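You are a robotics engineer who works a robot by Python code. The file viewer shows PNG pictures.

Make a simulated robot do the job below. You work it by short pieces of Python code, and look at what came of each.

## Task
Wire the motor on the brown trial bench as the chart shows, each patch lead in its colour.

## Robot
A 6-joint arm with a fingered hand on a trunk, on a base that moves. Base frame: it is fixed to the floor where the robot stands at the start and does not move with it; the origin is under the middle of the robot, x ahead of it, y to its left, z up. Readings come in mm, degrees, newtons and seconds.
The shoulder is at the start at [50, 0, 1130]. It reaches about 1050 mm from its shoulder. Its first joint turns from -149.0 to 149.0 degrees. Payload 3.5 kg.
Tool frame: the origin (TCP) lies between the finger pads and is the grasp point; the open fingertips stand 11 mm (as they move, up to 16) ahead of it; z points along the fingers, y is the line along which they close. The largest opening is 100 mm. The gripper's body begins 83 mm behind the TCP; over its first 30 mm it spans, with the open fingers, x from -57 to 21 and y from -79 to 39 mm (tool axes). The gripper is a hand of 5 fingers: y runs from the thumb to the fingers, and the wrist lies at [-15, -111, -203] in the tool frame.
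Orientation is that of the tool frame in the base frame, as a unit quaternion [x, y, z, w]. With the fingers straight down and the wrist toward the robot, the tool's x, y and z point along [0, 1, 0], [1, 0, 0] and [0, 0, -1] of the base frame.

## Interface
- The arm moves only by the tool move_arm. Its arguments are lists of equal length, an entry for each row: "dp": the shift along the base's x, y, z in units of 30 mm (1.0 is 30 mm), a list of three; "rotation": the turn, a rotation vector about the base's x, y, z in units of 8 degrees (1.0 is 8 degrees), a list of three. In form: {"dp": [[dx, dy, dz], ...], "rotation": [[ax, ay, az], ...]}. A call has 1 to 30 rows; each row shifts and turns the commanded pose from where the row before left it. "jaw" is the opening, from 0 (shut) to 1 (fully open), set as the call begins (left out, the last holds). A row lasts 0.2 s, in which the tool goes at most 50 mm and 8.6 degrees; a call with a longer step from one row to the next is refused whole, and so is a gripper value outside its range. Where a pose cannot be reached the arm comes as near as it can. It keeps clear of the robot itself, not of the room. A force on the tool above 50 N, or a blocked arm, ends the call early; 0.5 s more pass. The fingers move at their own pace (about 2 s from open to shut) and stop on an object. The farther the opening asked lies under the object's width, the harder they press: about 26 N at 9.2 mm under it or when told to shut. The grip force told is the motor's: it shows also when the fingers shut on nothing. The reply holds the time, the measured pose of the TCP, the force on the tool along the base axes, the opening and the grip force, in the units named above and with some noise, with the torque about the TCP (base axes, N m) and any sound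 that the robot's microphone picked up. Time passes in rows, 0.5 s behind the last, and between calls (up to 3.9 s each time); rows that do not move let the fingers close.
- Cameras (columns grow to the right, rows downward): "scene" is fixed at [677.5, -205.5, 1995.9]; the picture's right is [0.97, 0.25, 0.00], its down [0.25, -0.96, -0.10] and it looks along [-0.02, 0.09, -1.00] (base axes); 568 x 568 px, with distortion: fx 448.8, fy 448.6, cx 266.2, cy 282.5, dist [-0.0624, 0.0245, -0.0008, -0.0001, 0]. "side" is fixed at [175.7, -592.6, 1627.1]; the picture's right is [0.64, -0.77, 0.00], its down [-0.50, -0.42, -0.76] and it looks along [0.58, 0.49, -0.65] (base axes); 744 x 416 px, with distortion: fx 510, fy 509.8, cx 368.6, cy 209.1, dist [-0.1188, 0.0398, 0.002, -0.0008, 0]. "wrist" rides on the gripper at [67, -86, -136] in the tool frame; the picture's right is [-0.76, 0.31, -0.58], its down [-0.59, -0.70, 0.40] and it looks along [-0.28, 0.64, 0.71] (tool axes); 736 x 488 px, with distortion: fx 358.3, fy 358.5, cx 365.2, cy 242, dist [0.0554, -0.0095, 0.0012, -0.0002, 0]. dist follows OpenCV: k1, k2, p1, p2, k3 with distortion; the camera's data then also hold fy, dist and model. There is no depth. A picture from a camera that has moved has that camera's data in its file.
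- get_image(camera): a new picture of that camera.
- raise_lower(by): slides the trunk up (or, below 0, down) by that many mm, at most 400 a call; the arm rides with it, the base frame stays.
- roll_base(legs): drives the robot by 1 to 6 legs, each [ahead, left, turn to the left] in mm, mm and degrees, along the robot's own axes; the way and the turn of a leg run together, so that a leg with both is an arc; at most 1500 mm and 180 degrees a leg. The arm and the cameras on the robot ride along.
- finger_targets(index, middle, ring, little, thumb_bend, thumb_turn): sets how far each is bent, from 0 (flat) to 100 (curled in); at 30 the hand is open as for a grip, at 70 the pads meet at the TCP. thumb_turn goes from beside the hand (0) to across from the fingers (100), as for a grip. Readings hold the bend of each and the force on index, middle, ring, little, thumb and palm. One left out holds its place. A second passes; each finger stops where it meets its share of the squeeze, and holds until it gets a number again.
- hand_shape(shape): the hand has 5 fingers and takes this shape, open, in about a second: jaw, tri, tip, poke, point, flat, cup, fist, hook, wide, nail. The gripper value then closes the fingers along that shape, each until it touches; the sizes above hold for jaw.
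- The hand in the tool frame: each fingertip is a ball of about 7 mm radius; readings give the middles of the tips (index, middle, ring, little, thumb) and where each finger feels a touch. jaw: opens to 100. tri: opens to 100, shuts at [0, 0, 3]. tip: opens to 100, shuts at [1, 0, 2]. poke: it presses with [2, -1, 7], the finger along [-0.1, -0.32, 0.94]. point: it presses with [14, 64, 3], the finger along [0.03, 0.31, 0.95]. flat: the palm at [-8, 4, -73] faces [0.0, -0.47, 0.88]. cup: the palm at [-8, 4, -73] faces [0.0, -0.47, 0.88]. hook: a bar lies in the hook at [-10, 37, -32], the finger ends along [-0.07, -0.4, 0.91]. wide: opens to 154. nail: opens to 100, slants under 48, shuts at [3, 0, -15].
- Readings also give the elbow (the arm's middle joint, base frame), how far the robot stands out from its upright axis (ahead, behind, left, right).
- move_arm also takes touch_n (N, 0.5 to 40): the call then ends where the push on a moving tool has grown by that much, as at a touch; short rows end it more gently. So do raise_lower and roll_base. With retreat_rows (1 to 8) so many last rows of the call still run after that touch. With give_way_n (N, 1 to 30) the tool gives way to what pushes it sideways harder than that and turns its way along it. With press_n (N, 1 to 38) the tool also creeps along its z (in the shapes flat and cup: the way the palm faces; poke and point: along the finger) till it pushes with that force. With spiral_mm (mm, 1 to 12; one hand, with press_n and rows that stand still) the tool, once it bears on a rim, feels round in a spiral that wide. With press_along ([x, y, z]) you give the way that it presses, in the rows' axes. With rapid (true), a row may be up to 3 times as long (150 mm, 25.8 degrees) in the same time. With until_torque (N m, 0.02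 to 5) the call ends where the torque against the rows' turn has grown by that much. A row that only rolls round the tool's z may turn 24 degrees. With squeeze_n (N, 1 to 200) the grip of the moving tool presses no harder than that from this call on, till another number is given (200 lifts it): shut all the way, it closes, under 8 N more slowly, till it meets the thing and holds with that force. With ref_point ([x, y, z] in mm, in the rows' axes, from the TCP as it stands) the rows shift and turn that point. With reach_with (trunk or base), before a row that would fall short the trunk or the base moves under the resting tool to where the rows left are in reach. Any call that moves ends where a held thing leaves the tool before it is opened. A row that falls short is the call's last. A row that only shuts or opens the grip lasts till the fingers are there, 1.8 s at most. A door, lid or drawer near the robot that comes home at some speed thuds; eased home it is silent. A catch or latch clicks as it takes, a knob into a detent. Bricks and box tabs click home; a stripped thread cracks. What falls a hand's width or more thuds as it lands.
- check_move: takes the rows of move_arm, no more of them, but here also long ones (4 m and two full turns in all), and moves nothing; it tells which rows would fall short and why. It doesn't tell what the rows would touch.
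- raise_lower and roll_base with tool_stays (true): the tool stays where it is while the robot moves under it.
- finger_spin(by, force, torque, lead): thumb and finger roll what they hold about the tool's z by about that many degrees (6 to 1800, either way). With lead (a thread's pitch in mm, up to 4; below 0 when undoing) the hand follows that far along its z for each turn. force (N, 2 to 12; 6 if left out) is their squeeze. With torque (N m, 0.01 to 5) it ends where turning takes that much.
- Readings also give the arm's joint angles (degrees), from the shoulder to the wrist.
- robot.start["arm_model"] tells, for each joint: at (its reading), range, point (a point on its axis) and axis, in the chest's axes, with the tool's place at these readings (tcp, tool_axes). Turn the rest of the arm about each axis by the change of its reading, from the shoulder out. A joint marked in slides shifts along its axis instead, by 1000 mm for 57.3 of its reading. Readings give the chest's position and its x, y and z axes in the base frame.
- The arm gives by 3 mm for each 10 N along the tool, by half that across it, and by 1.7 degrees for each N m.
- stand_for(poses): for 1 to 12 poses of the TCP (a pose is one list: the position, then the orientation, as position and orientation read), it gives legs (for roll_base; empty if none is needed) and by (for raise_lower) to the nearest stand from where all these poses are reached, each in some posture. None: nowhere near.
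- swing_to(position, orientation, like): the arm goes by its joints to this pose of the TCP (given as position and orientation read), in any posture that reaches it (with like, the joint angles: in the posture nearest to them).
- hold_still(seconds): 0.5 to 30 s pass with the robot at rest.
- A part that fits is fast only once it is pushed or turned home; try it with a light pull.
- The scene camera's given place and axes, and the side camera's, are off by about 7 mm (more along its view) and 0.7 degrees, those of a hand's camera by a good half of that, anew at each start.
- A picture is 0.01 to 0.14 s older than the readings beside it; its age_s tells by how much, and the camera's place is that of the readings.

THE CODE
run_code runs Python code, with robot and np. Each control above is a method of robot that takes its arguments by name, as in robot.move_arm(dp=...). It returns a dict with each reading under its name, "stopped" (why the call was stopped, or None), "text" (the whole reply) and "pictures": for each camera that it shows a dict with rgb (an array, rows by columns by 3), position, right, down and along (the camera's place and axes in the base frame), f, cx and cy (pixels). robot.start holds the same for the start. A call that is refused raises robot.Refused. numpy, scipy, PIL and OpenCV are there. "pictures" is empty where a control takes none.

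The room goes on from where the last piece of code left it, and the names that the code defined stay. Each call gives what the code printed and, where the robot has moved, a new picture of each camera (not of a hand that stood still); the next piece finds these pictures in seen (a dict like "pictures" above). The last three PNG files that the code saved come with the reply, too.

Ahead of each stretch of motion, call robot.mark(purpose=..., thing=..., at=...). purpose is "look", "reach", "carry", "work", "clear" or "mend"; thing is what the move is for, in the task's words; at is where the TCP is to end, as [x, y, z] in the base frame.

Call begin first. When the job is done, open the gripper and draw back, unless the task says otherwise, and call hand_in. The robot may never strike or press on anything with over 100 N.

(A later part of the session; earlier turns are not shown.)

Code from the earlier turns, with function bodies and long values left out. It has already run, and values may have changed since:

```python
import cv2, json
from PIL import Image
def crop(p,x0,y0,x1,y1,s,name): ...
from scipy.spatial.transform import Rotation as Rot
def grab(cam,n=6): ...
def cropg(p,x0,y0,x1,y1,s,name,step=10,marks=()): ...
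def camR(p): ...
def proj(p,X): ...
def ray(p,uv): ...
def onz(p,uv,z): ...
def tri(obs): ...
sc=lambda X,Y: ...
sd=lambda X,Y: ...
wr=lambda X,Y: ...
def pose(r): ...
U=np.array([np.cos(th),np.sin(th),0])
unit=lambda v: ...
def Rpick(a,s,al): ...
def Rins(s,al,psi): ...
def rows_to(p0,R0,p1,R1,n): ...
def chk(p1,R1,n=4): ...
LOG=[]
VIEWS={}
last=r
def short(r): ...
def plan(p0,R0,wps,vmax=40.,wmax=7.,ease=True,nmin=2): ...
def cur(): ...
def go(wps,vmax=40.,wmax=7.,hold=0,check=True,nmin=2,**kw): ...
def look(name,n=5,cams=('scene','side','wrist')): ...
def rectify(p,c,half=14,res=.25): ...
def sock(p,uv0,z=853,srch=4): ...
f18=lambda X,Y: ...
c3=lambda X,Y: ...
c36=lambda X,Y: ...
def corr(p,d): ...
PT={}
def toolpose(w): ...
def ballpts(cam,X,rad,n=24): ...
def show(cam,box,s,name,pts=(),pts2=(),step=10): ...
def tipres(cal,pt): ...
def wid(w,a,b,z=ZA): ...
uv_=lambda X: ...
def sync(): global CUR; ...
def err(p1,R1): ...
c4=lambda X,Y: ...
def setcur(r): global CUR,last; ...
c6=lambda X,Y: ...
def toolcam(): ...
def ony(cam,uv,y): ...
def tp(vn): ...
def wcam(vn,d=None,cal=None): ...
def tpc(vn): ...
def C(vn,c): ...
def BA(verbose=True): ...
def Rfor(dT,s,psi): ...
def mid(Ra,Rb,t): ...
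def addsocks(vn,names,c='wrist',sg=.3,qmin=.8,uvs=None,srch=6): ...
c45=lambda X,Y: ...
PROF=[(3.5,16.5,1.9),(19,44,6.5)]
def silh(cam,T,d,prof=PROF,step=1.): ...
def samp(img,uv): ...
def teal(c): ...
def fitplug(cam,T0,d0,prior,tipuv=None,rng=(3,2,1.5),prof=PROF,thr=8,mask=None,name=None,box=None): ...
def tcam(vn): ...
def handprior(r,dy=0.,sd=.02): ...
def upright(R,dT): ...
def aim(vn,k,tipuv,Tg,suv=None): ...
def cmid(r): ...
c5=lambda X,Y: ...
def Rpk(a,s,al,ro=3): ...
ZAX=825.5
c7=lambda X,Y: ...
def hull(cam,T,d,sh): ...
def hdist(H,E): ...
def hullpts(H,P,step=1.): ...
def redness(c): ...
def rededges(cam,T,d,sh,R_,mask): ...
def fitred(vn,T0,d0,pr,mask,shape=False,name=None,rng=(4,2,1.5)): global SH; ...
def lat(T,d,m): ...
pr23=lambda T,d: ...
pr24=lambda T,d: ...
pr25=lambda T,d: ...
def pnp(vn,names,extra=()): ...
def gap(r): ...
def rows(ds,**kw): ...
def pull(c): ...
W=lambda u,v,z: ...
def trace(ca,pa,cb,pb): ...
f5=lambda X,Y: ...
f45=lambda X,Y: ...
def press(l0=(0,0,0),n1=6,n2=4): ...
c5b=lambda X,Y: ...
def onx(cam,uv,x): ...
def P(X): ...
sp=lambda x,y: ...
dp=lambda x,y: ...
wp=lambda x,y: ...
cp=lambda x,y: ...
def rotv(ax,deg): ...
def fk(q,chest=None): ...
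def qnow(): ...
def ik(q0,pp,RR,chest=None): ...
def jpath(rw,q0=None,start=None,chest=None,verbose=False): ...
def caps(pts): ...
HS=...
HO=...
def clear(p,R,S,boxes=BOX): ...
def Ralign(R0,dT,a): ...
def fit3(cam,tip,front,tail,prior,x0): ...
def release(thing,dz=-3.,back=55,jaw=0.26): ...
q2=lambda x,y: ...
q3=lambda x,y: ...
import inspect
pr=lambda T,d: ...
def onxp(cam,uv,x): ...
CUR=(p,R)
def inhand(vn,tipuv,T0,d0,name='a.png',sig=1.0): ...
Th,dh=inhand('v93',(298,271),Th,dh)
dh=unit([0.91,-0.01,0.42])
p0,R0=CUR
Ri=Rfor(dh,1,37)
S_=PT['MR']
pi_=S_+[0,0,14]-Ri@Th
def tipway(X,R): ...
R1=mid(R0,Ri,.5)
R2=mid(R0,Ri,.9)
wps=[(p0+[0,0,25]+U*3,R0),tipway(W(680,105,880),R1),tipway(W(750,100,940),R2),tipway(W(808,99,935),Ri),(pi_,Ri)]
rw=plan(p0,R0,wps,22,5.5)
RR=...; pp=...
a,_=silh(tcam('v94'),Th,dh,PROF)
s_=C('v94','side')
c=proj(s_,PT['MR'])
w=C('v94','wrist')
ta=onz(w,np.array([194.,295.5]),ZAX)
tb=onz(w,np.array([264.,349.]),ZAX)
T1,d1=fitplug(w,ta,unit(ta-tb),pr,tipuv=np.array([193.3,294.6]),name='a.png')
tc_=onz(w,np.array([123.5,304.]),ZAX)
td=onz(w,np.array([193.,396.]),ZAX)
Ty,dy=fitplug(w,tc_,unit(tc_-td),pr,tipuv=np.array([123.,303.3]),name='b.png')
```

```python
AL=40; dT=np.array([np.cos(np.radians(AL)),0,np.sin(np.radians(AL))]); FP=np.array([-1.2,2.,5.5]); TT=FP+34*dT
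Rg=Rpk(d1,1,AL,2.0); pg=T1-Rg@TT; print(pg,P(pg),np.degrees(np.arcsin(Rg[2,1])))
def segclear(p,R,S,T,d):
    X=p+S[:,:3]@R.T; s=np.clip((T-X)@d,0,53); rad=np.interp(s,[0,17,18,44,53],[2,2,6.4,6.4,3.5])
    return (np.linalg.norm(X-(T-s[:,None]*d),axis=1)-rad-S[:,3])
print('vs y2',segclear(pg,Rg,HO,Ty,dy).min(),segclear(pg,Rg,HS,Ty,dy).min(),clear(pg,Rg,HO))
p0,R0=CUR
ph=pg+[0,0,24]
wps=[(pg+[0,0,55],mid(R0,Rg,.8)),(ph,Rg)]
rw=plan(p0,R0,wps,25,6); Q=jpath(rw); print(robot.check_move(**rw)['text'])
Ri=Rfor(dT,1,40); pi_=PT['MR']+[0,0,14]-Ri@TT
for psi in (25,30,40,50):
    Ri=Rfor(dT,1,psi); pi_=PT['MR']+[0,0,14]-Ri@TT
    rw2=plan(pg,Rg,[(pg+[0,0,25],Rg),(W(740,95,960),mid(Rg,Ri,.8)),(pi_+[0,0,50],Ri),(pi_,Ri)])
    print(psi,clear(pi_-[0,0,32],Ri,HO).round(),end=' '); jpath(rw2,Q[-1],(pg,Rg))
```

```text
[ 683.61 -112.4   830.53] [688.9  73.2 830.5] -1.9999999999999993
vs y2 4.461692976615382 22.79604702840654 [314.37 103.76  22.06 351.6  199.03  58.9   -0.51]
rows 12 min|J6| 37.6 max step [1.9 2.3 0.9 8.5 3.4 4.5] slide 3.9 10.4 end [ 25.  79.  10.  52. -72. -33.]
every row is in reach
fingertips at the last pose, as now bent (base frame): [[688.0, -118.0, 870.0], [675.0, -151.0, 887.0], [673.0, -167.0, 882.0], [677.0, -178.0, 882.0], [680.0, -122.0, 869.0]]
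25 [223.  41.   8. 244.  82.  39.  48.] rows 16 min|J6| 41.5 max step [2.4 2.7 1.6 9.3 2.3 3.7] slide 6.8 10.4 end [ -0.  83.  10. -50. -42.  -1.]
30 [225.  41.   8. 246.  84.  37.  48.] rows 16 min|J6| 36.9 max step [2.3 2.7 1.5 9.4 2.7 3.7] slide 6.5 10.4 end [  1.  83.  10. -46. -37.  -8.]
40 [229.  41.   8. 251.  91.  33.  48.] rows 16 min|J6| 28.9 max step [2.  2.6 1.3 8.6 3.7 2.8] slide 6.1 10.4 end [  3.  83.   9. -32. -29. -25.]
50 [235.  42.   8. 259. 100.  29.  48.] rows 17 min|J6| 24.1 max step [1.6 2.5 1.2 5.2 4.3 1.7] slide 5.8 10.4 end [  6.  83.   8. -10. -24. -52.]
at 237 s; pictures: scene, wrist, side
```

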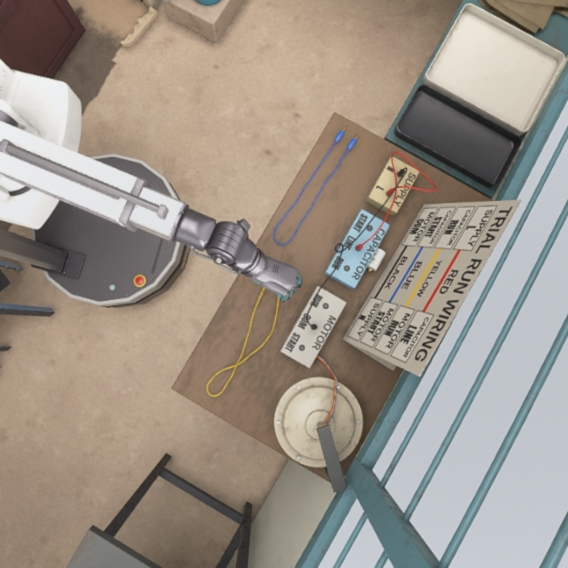

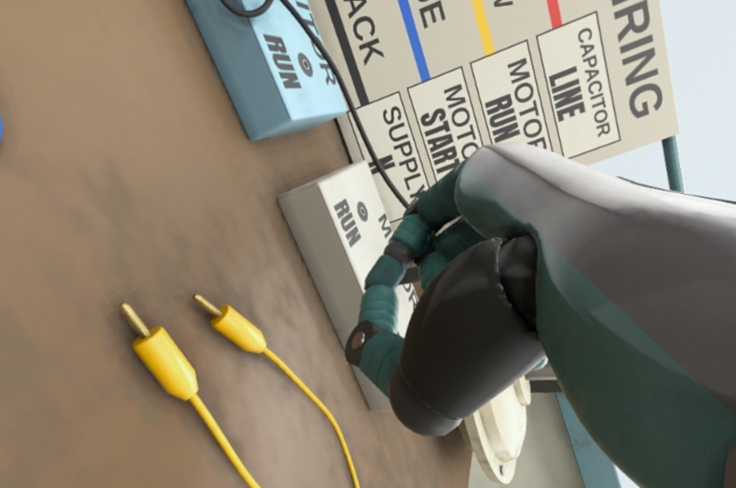

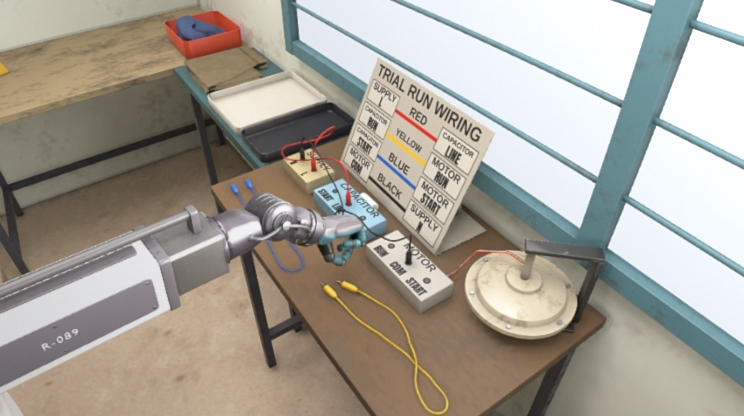

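```python
robot.mark(purpose='mend',thing='yellow patch lead',at=list(ph))
r=robot.hand_shape(shape='tip'); setcur(r); short(r)
r=go(wps,25,6,jaw=0.18)
look('v95',5)
w=C('v95','wrist'); a,_=silh(w,T1,d1,PROF); a2,_=silh(w,Ty,dy,PROF)
show(w,(230,220,430,400),5,'a.png',np.r_[a,a2])
```

```text
t 238.1 pos [692.8, -112.9, 901.8] F [0.3, -0.3, 0.6] M [0.0, -0.01, -0.01] w 100.0 grip 0.1 ff [0.1, 0.0, 0.0, 0.0, 0.0, 0.0] stop None
  tips [1.3, 52.3, 0.1] [0.5, -54.8, 4.0] J [7.5, 84.8, 0.0, 3.9, -13.0, -37.6, -13.8] trunk [-625.0, 85.0]
t 241.5 pos [684.8, -111.4, 854.0] F [-0.4, -0.3, 0.6] M [-0.03, -0.02, -0.02] w 22.7 grip 0.1 ff [0.1, 0.0, 0.0, 0.0, 0.0, 0.0] stop None
  tips [0.8, 16.0, 3.2] [-0.1, -17.7, 3.1] J [25.2, 78.9, 0.0, 10.3, 52.2, -71.4, -33.7] trunk [-625.0, 85.0]
   ["joints allow a turn about the tool's z of: [130.0, -30.0]"]
at 241 s; pictures: scene, wrist, side, a.png
```

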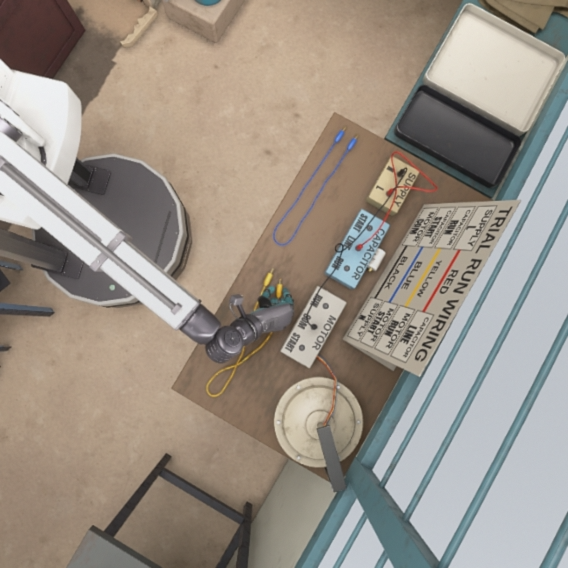

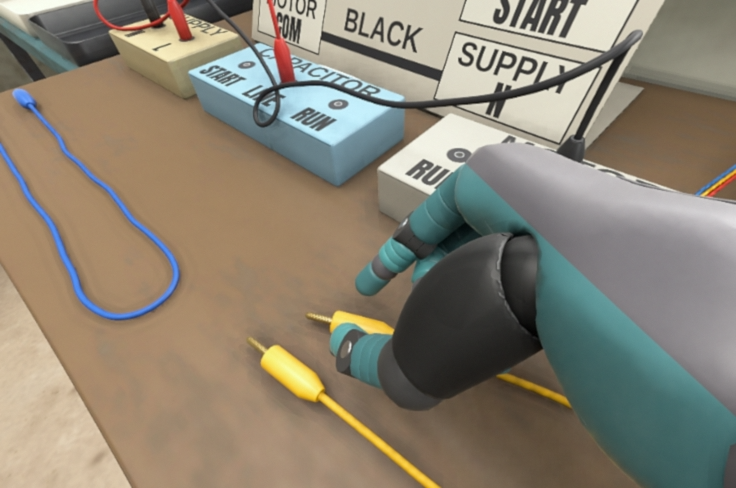

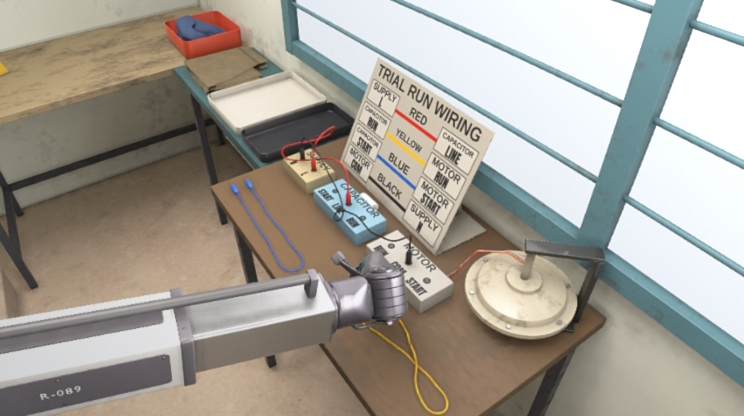

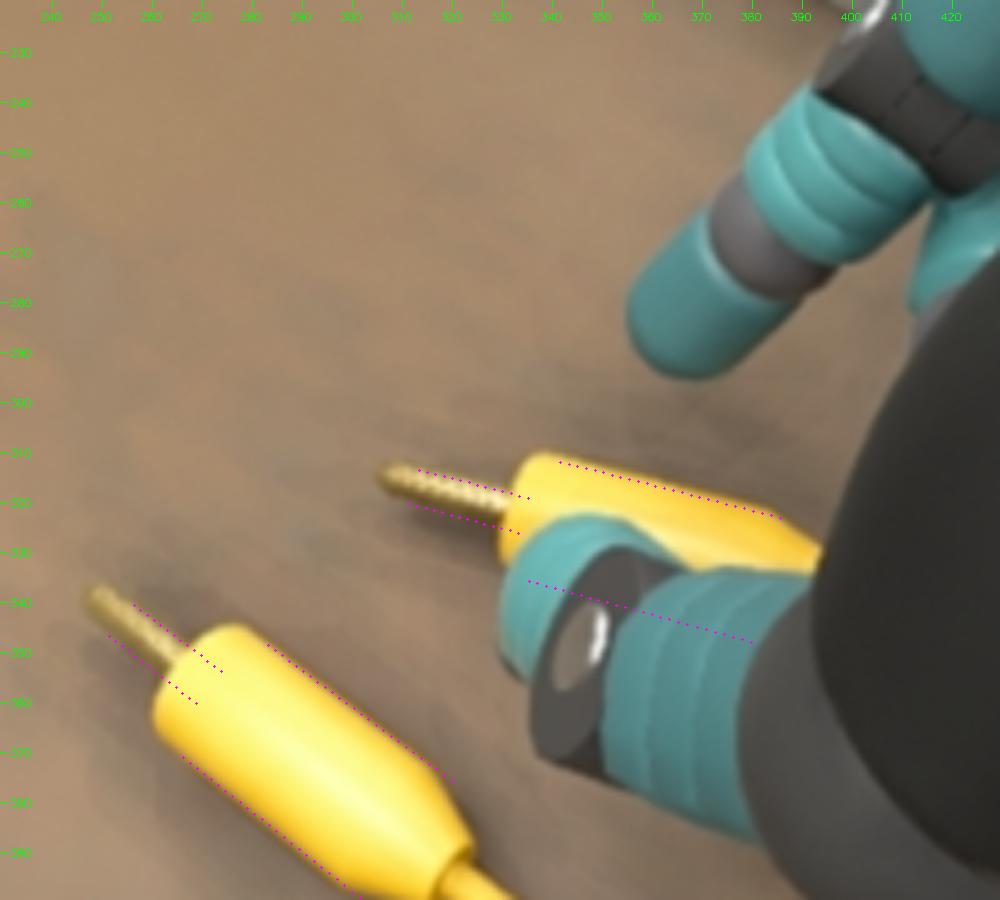

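```python
T1b,d1b=fitplug(w,T1,d1,pr,tipuv=np.array([305.,314.3]))
print(P(T1b),P(T1))
d1=unit(d1+d1b*.5); T1=T1b
FP=np.array([-1.2,0.3,5.5]); TT=FP+34*dT
Rg=Rpk(d1,1,AL,2.8); pg=T1-Rg@TT
CUR=tpc('v95'); print(pg,CUR[0])
robot.mark(purpose='mend',thing='yellow patch lead',at=list(pg))
r=go([(pg+[0,0,14],Rg),(pg+[0,0,-1.5],Rg)],vmax=4,touch_n=3.5)
def hts():
    p,R=CUR; ft=np.array(last['fingertips']); print('y.z',np.degrees(np.arcsin(R[2,1])).round(1),'tip heights',(p+R@ft[0])[2].round(1),(p+R@ft[4])[2].round(1),[None if t is None else (p+R@np.array(t))[2].round(1) for t in last.get('touch',[])])
hts()
look('v96',5)
w=C('v96','wrist'); a,_=silh(w,T1,d1,PROF)
show(w,(280,220,430,370),7,'a.png',a)
```

```text
fit tip [679.74 -74.95 825.51] dir [-0.15  0.99  0.  ] n 44 dr [-0.14  0.45]
[675.2 108.3 825.5] [675.6 107.3 825.5]
[ 685.25 -111.15  830.5 ] [ 683.13 -111.47  854.4 ]
t 243.8 pos [686.2, -111.1, 830.7] F [-0.1, -0.2, 0.4] M [-0.01, 0.0, -0.02] w 19.7 grip 13.7 ff [8.4, 0.0, 0.2, 0.0, 9.5, 0.0] stop stopped in row 8: the force on the tool changed by as much as was asked; the commanded pose now lies on the row's line, as far along as the tool got
  tips [2.0, 11.4, 3.0] [0.9, -8.8, 0.8] J [24.9, 77.3, 0.0, 10.9, 51.9, -71.1, -34.2] trunk [-625.0, 85.0]
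   ['touch: [[0.3, 8.5, 3.7], -, -, -, [0.8, -4.2, 2.3]]', "joints allow a turn about the tool's z of: [130.0, -30.0]", "stopped in row 8: the force on the tool changed by as much as was asked; the commanded pose now lies on the row's line, as far along as the tool got"]
y.z -2.8 tip heights 829.6 831.5 [np.float64(828.1), None, None, None, np.float64(830.1)]
at 244 s; pictures: scene, wrist, side, a.png
```

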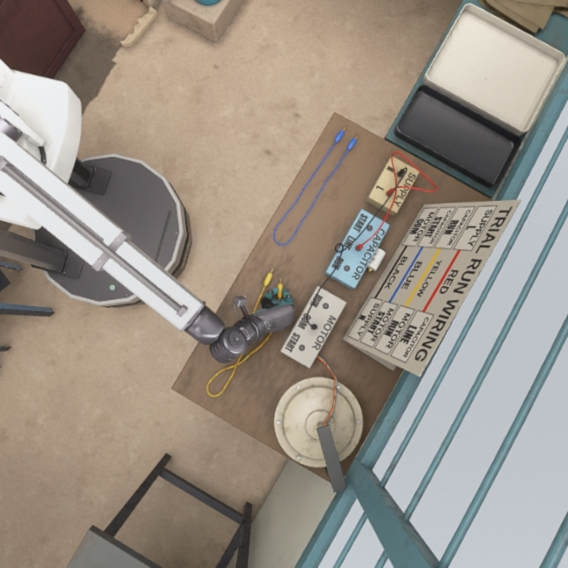

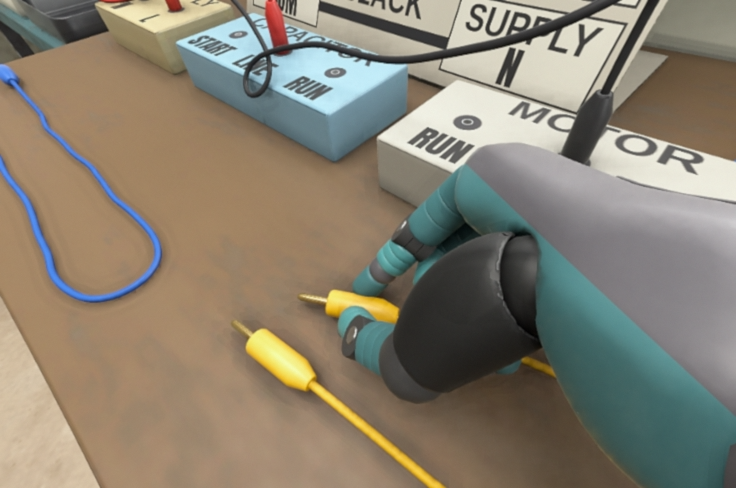

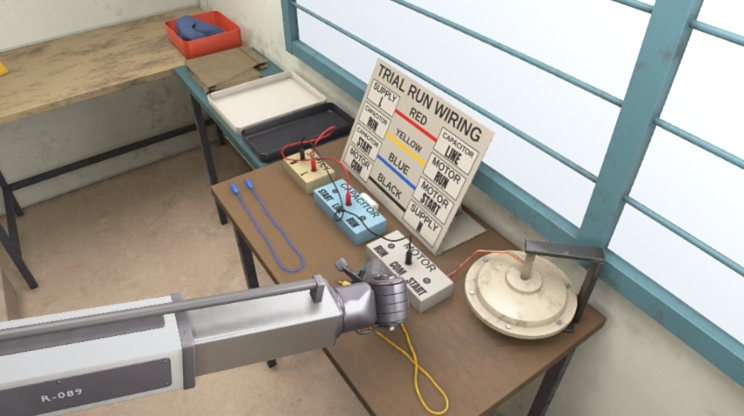

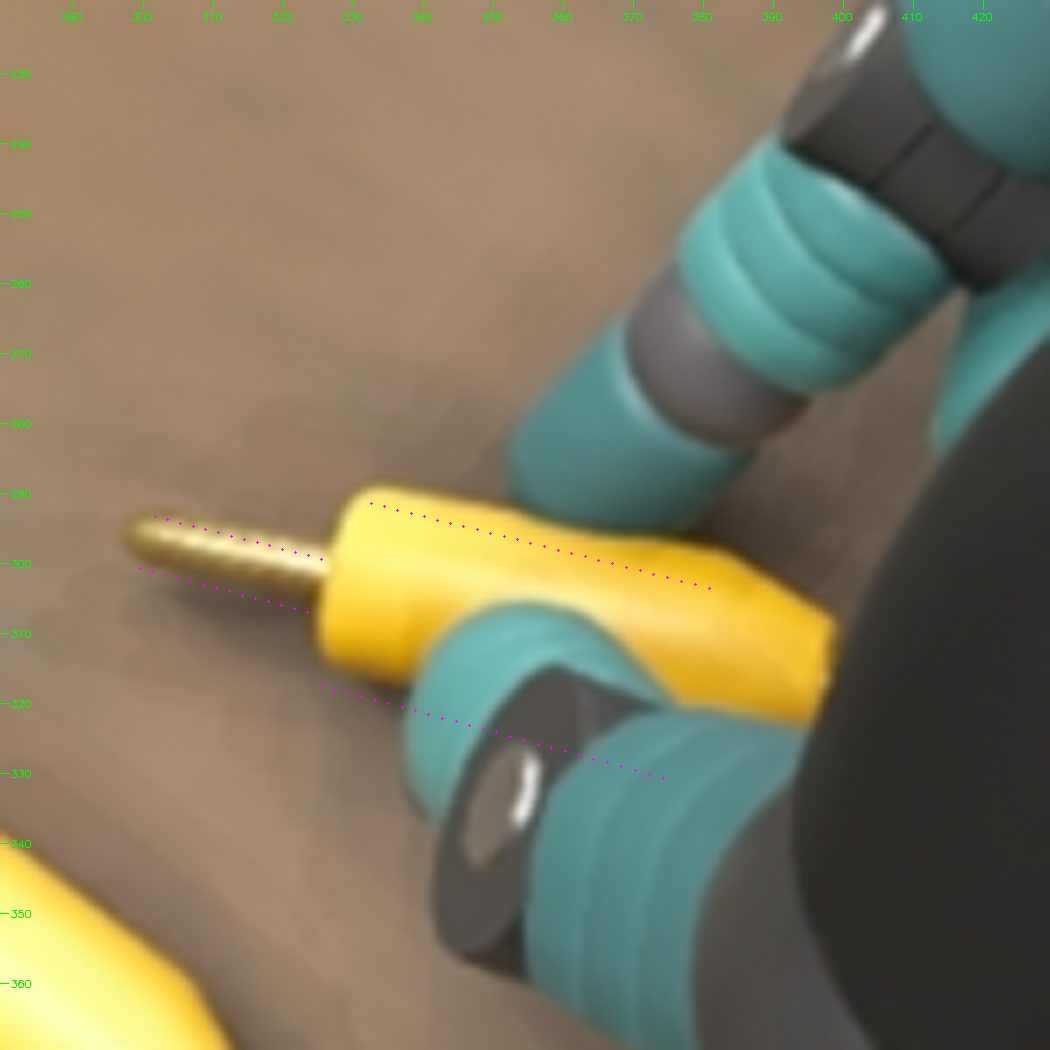

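```python
Th,dh=inhand('v96',(296.8,295.8),TT+[0,1.5,-1],dT)
p,R=CUR; print('plug tip',P(p+R@Th),'pinch',P(p+R@(Th-34*dh)))
print(last['text'])
for i in (-3,-2): print(LOG[i]['bend'],LOG[i]['gripper_width'])
for i in (5,6,9,10,11,13,14,29,30,41,42,57,58,61,62): print(i,LOG[i]['bend'],LOG[i]['gripper_width'],round(gap(LOG[i]),1),LOG[i]['finger_force'])
```

```text
fit tip [23.49  0.37 28.02] dir [ 0.75 -0.05  0.66] n 34 dr [-0.22 -0.08]
index tip s 33.2 y 9.4 out -4.5
thumb tip s 34.5 y -10.9 out -5.4
index touch s 33.8 y 6.5 out -2.9
thumb touch s 33.8 y -6.3 out -4.2
alpha 41.41343988349232
plug tip [676.1 107.5 824.8] pinch [691.8  77.3 825.6]
clock: 243.8
position: [686.2, -111.1, 830.7]
orientation: [0.616, 0.71, 0.204, -0.275]
ft_force: [-0.1, -0.2, 0.4]
moment: [-0.01, 0.0, -0.02]
gripper_width: 19.7
finger_force: 13.7
shape: tip
bend: [67.0, 94.0, 96.0, 99.0, 64.0, 100.0]
finger forces: [8.4, 0.0, 0.2, 0.0, 9.5, 0.0]
fingertips: [[2.0, 11.4, 3.0], [-7.9, -13.8, -37.4], [-23.2, -18.0, -44.3], [-32.0, -17.3, -53.3], [0.9, -8.8, 0.8]]
touch: [[0.3, 8.5, 3.7], -, -, -, [0.8, -4.2, 2.3]]
joint angles: [24.9, 77.3, 0.0, 10.9, 51.9, -71.1, -34.2]
elbow: [515.9, -226.8, 1002.9]
joints allow a turn about the tool's z of: [130.0, -30.0]
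trunk travel left (down, up): [-625.0, 85.0]
robot x, y, heading: [-35.5, 13.2, -0.1]
stands out: [777.0, 332.0, 310.0, 339.0]
chest position: [-38.2, 8.8, 1129.3]
chest axes: [[1.0, 0.0, 0.0006], [0.0, 1.0, -0.0001], [-0.0006, 0.0001, 1.0]]
stopped in row 8: the force on the tool changed by as much as was asked; the commanded pose now lies on the row's line, as far along as the tool got
[34.0, 92.0, 96.0, 99.0, 30.0, 100.0] 100.0
[63.0, 91.0, 93.0, 96.0, 63.0, 100.0] 22.7
5 [58.0, 91.0, 93.0, 96.0, 58.0, 100.0] 31.9 45.1 0.1
6 [66.0, 93.0, 97.0, 100.0, 70.0, 100.0] 6.4 19.8 5.4
9 [68.0, 94.0, 96.0, 99.0, 66.0, 100.0] 21.1 17.2 11.4
10 [65.0, 94.0, 96.0, 99.0, 62.0, 100.0] 26.6 25.0 0.0
11 [58.0, 91.0, 94.0, 96.0, 58.0, 100.0] 30.8 43.7 0.1
13 [61.0, 91.0, 94.0, 96.0, 71.0, 100.0] 11.3 23.2 25.8
14 [62.0, 98.0, 100.0, 100.0, 70.0, 100.0] 10.3 21.9 11.7
29 [57.0, 91.0, 94.0, 96.0, 58.0, 100.0] 30.4 41.8 0.0
30 [65.0, 93.0, 98.0, 100.0, 70.0, 100.0] 5.8 20.9 26.1
41 [56.0, 91.0, 94.0, 96.0, 59.0, 100.0] 25.6 42.8 0.0
42 [65.0, 97.0, 100.0, 100.0, 69.0, 100.0] 8.5 21.4 25.6
57 [58.0, 91.0, 94.0, 96.0, 57.0, 100.0] 30.1 43.2 0.1
58 [64.0, 98.0, 100.0, 100.0, 68.0, 100.0] 8.0 21.3 10.8
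61 [58.0, 91.0, 93.0, 96.0, 60.0, 100.0] 23.7 39.3 0.1
62 [62.0, 94.0, 100.0, 100.0, 72.0, 100.0] 10.5 20.8 26.1
at 244 s; pictures: a.png
```

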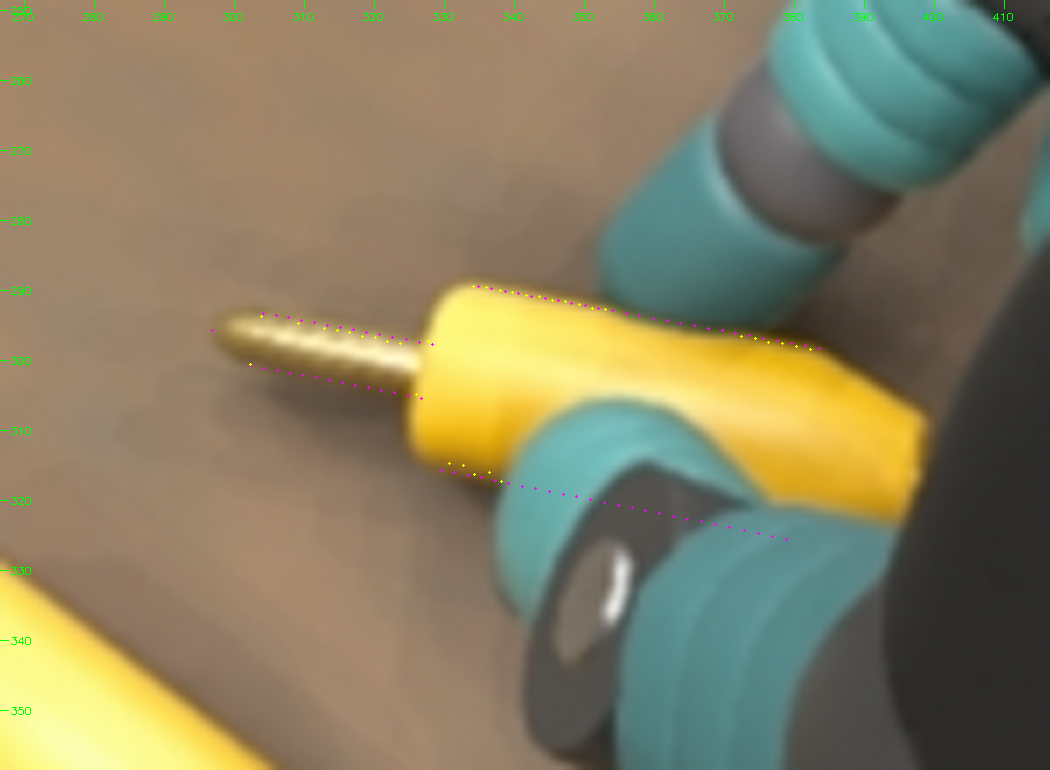

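```python
robot.mark(purpose='mend',thing='yellow patch lead',at=list(CUR[0]+[0,0,-2]))
r=robot.move_arm(dp=[[0,0,0]]*8,rotation=[[0,0,0]]*8,jaw=0,squeeze_n=2,press_n=8,press_along=[0,0,-1]); setcur(r); short(r); hts(); print(r['bend'])
look('v97',5)
w=C('v97','wrist'); a,_=silh(tcam('v97'),Th,dh,PROF)
show(w,(280,220,430,370),7,'a.png',a)
```

```text
t 246.3 pos [685.2, -111.5, 830.5] F [-0.5, -0.3, 7.0] M [0.06, -0.02, 0.01] w 10.6 grip 1.8 ff [3.8, 0.0, 0.1, 0.0, 5.0, 0.1] stop None
  tips [1.8, 14.1, 2.4] [2.2, -10.7, 2.5] J [25.1, 77.1, 0.0, 11.0, 52.1, -71.2, -34.4] trunk [-625.0, 85.0]
   ['mean force: [-0.2, -0.53, 7.78]', 'touch: [[-0.9, 12.8, 6.0], -, -, -, [-1.1, -6.8, 7.2]]', "joints allow a turn about the tool's z of: [130.0, -30.0]"]
y.z -2.8 tip heights 829.1 830.5 [np.float64(824.7), None, None, None, np.float64(824.6)]
[64.0, 95.0, 97.0, 99.0, 66.0, 100.0]
at 246 s; pictures: scene, wrist, side, a.png
```

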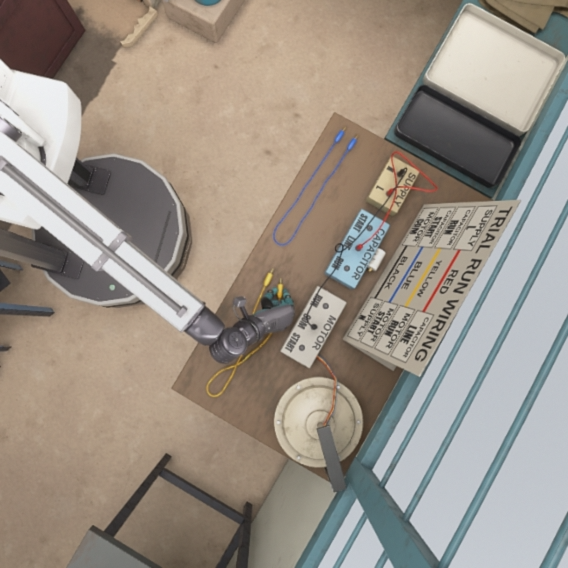

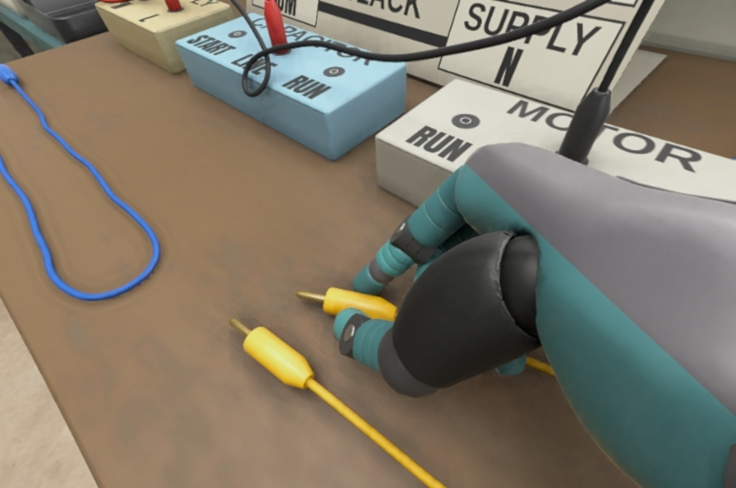

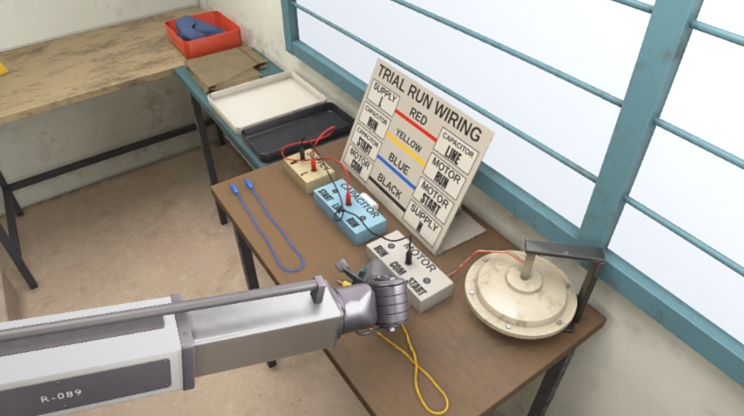

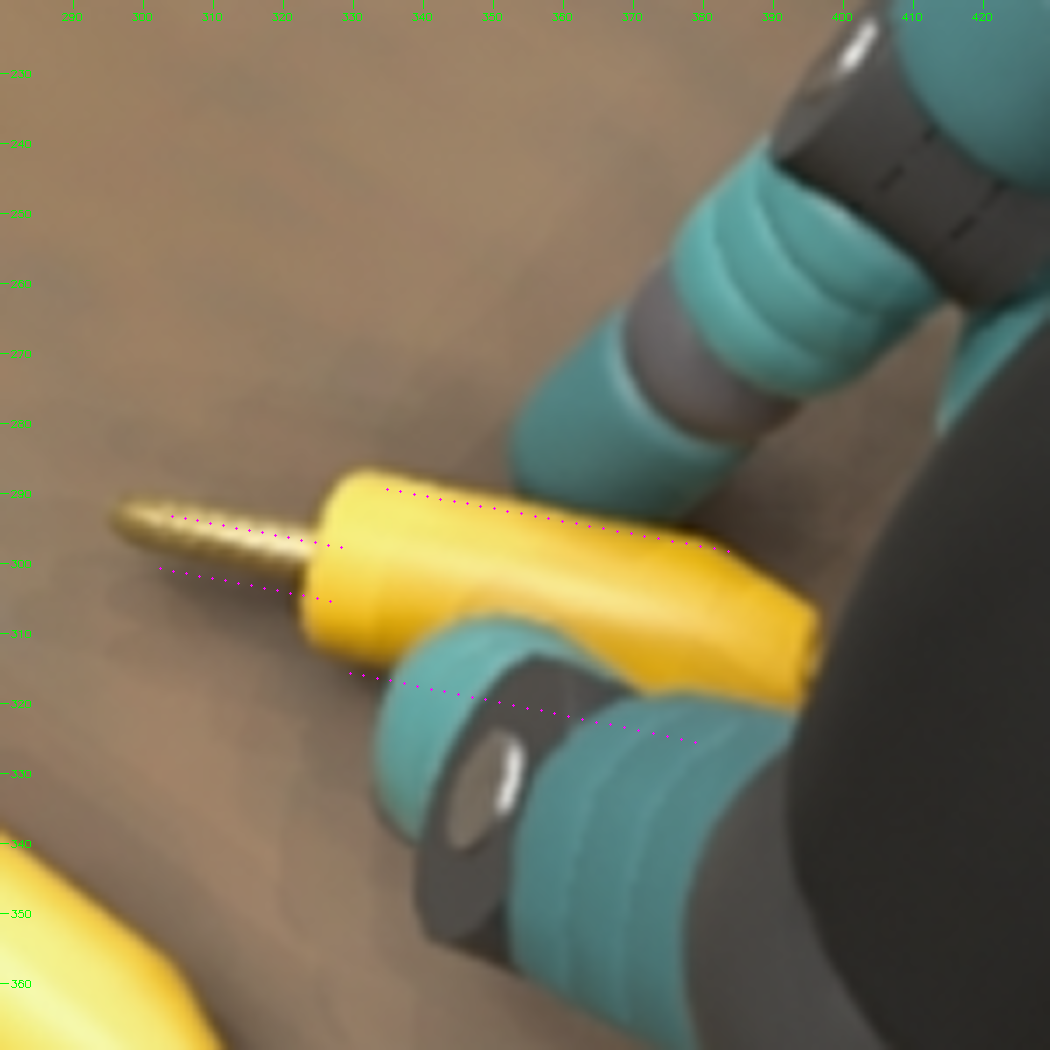

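```python
robot.mark(purpose='mend',thing='yellow patch lead',at=list(CUR[0]))
r=robot.move_arm(dp=[[0,0,0]]*5,rotation=[[0,0,0]]*5,squeeze_n=11,press_n=5,press_along=[0,0,-1]); setcur(r); short(r); hts(); print(r['bend'])
look('v98',3,('wrist',))
robot.mark(purpose='carry',thing='yellow patch lead',at=list(CUR[0]+[0,0,10]))
r=rows([[0,0,3],[0,0,4],[0,0,5]]); hts()
look('v99',5)
Image.fromarray(np.concatenate([show(tcam(v),(285,250,415,350),6,None,a) for v in ('v98','v99')],0)).save('a.png')
```

```text
t 247.5 pos [685.2, -111.4, 830.6] F [1.2, 0.7, 4.3] M [0.05, -0.03, 0.02] w 8.0 grip 11.0 ff [11.3, 0.0, 0.1, 0.0, 10.8, 0.0] stop None
  tips [2.3, 11.3, 3.5] [-0.1, -9.8, 2.4] J [25.1, 77.2, 0.0, 10.9, 52.1, -71.1, -34.4] trunk [-625.0, 85.0]
   ['mean force: [0.71, 0.43, 5.84]', 'touch: [[0.9, 8.0, 3.5], -, -, -, [1.1, -4.0, 2.6]]', "joints allow a turn about the tool's z of: [130.0, -30.0]"]
y.z -2.8 tip heights 828.8 829.1 [np.float64(828.0), None, None, None, np.float64(829.4)]
[66.0, 100.0, 100.0, 100.0, 67.0, 100.0]
t 248.5 pos [685.4, -111.7, 839.5] F [0.4, 0.0, -0.4] M [0.0, -0.04, -0.03] w 8.3 grip 5.1 ff [3.6, 0.0, 0.0, 0.0, 3.9, 0.0] stop None
  tips [1.0, 12.9, 3.1] [0.4, -9.6, 1.6] J [25.0, 78.0, 0.0, 10.8, 51.7, -71.6, -33.6] trunk [-625.0, 85.0]
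   ['touch: [[-1.5, 7.5, 3.6], -, -, -, [-1.1, -4.2, 3.7]]', "joints allow a turn about the tool's z of: [130.0, -30.0]"]
y.z -2.9 tip heights 837.2 839.1 [np.float64(835.5), None, None, None, np.float64(836.3)]
at 249 s; pictures: scene, wrist, side, a.png
```

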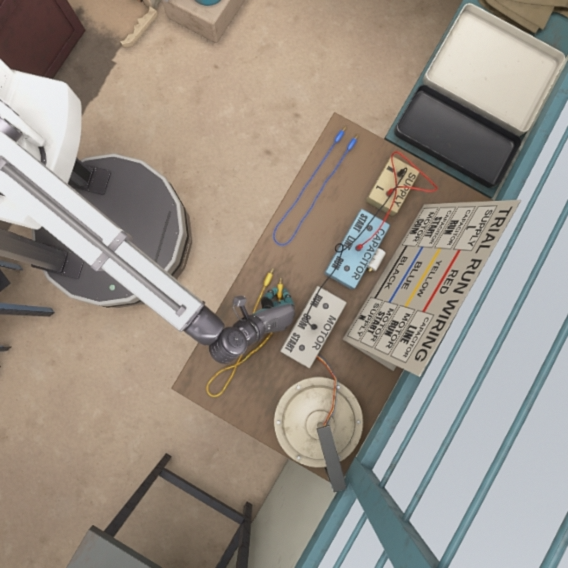

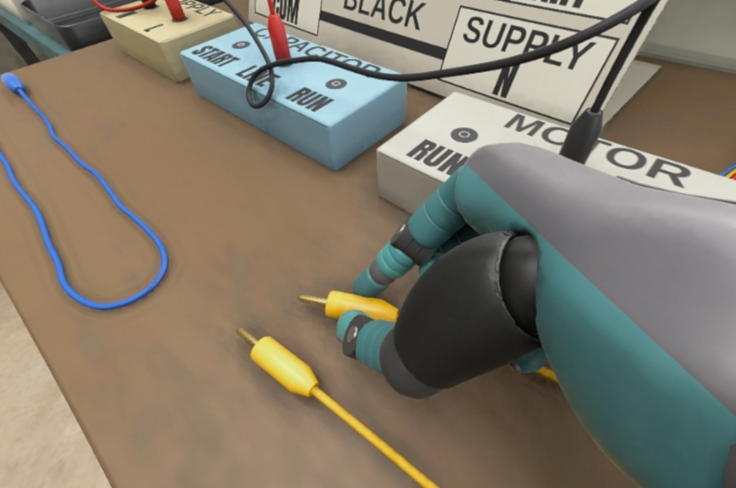

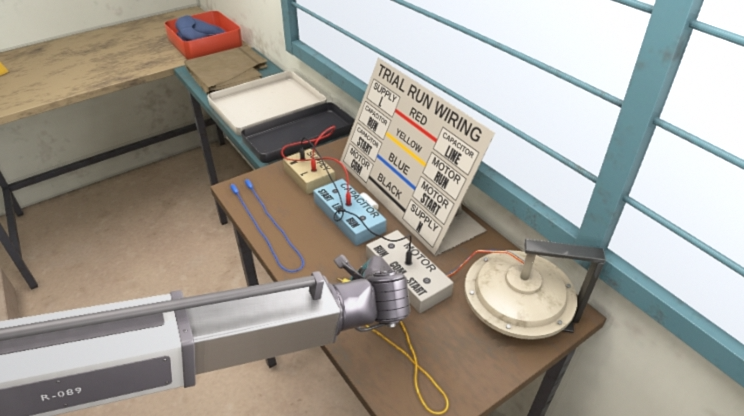

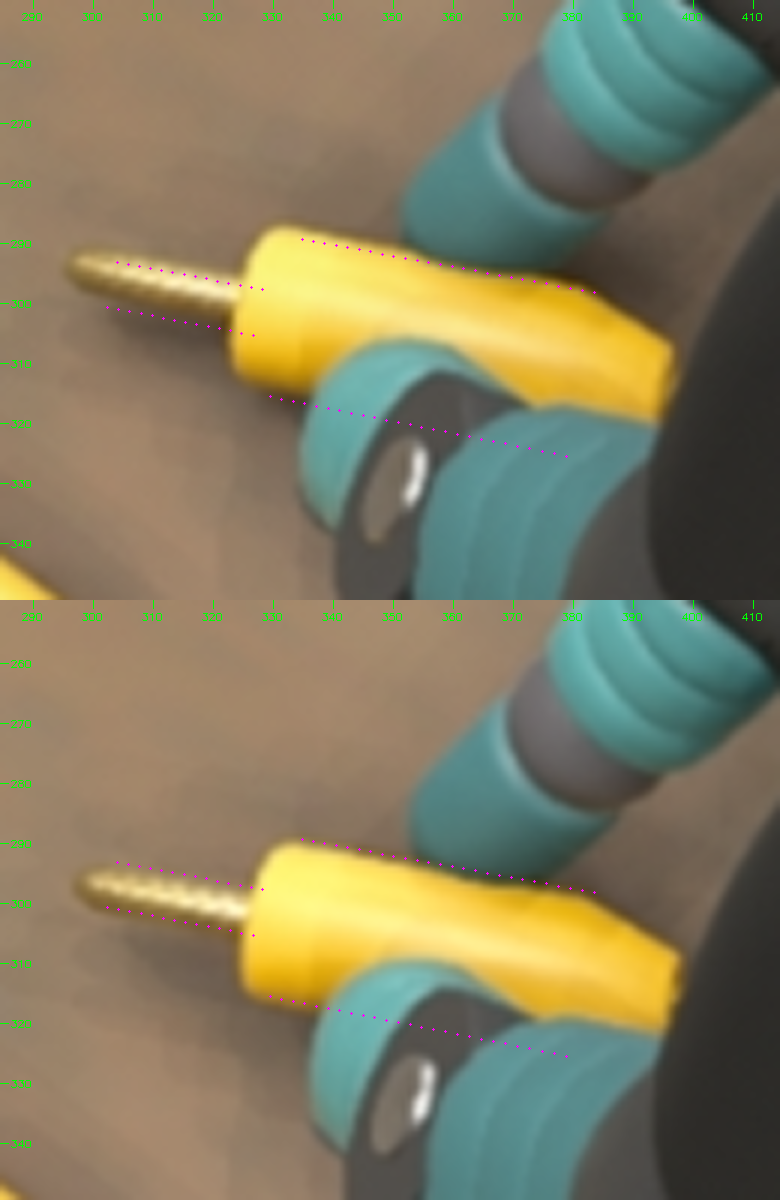

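```python
robot.mark(purpose='carry',thing='yellow patch lead',at=list(CUR[0]+[0,0,8]))
r=rows([[0,0,2],[0,0,3],[0,0,3]],squeeze_n=20); hts(); print(r['bend'])
look('v100',5)
Image.fromarray(np.concatenate([show(tcam(v),(285,250,415,350),6,None,a) for v in ('v99','v100')],0)).save('a.png')
cl={k:v['r']['clock'] for k,v in VIEWS.items()}
print({k:c for k,c in cl.items() if c in (21.6,25.5,26.7,53.0,57.1,77.9,81.4,85.4,111.4,122.3,178.5,183.5,204.4,208.6,210.0)})
```

```text
t 249.5 pos [685.6, -111.9, 848.5] F [0.2, 0.0, -0.2] M [0.0, 0.02, 0.0] w 15.8 grip 8.7 ff [7.6, 0.0, 0.1, 0.0, 8.2, 0.0] stop None
  tips [1.0, 12.9, 3.1] [0.5, -9.4, 1.4] J [25.0, 78.7, 0.0, 10.7, 51.5, -72.1, -33.0] trunk [-625.0, 85.0]
   ['touch: [[-0.9, 9.3, 3.4], -, -, -, [-0.6, -3.1, 3.2]]', "joints allow a turn about the tool's z of: [130.0, -30.0]"]
y.z -2.8 tip heights 846.4 848.5 [np.float64(845.1), None, None, None, np.float64(846.1)]
[66.0, 100.0, 100.0, 100.0, 68.0, 100.0]
{'v10': 21.6, 'v11': 25.5, 'v12': 26.7, 'v24': 53.0, 'v25': 57.1, 'v33': 77.9, 'v34': 81.4, 'v35': 85.4, 'v44': 111.4, 'v50': 122.3, 'v68': 178.5, 'v69': 183.5, 'v70': 183.5, 'v71': 183.5, 'v77': 204.4, 'v78': 208.6, 'v79': 208.6, 'v80': 210.0}
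at 250 s; pictures: scene, wrist, side, a.png
```

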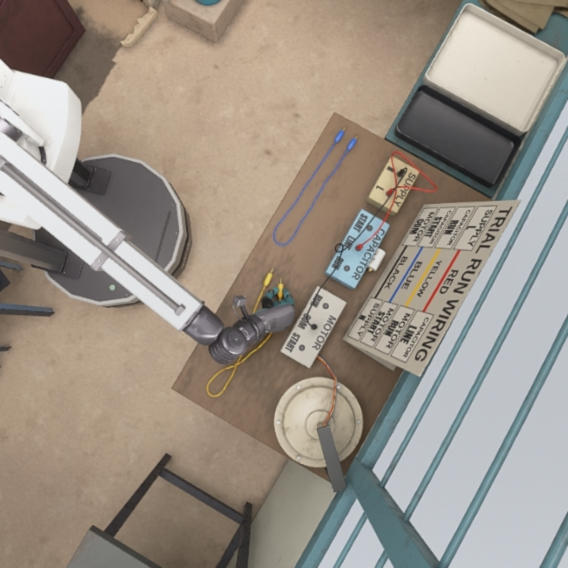

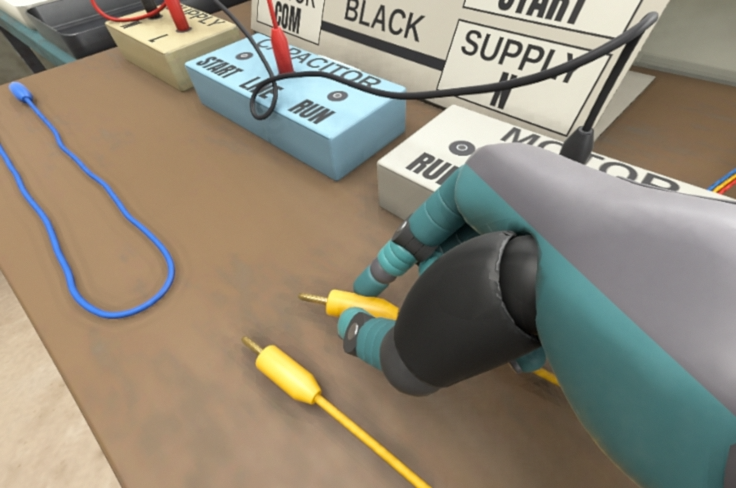

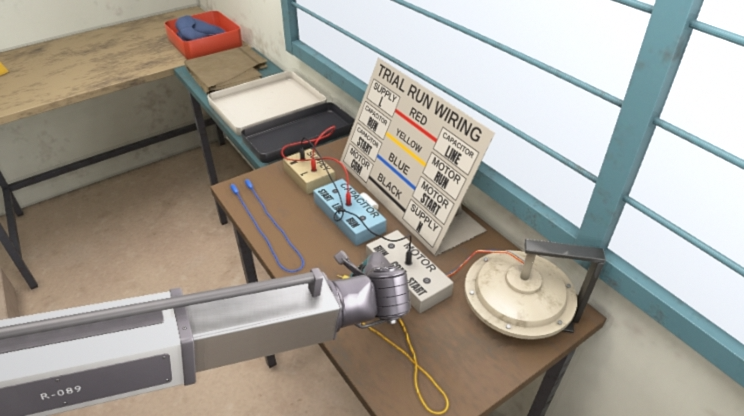

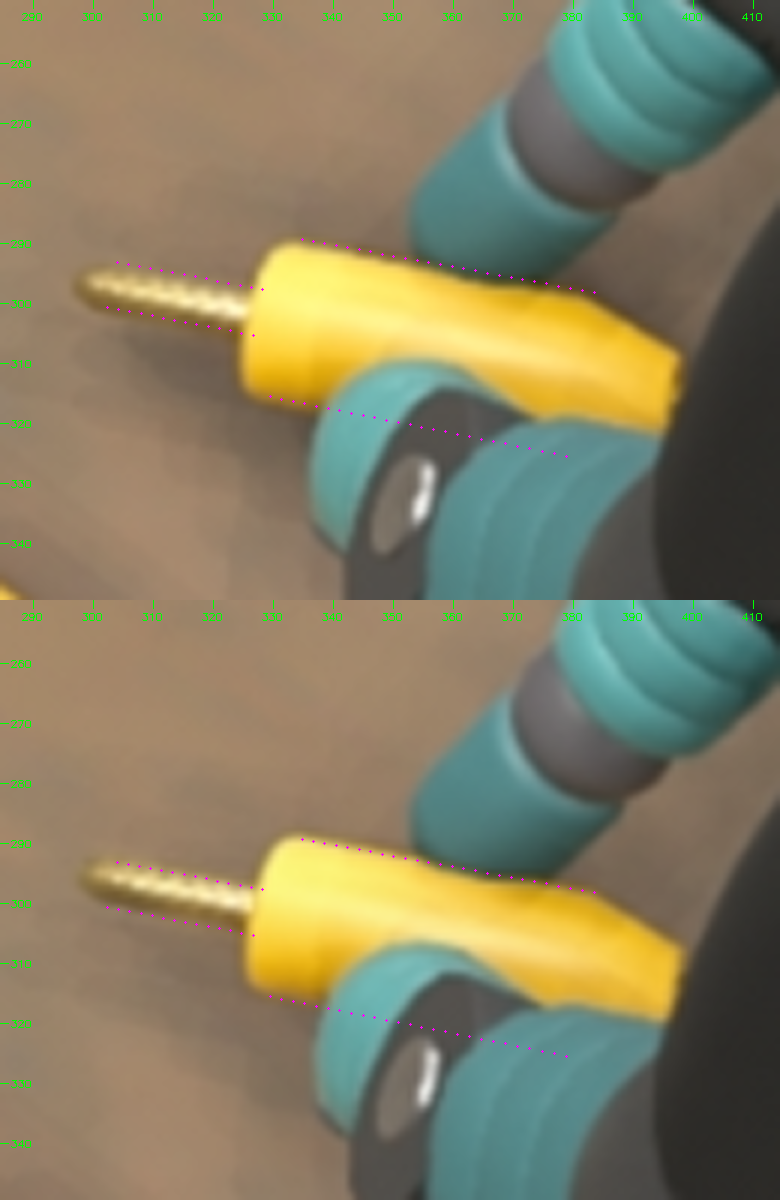

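```python
ims=[]
for v in ('v10','v11','v12','v44','v50','v77','v78','v68','v100'):
    im=show(tcam(v),(285,255,410,350),4,None,step=0); g=(255*(im/255.)**.7).astype(np.uint8); cv2.putText(g,v,(5,20),0,.7,(255,255,255),2); ims.append(g)
Image.fromarray(np.concatenate([np.concatenate(ims[i:i+3],1) for i in (0,3,6)],0)).save('a.png')
```

```text
at 250 s; pictures: a.png
```

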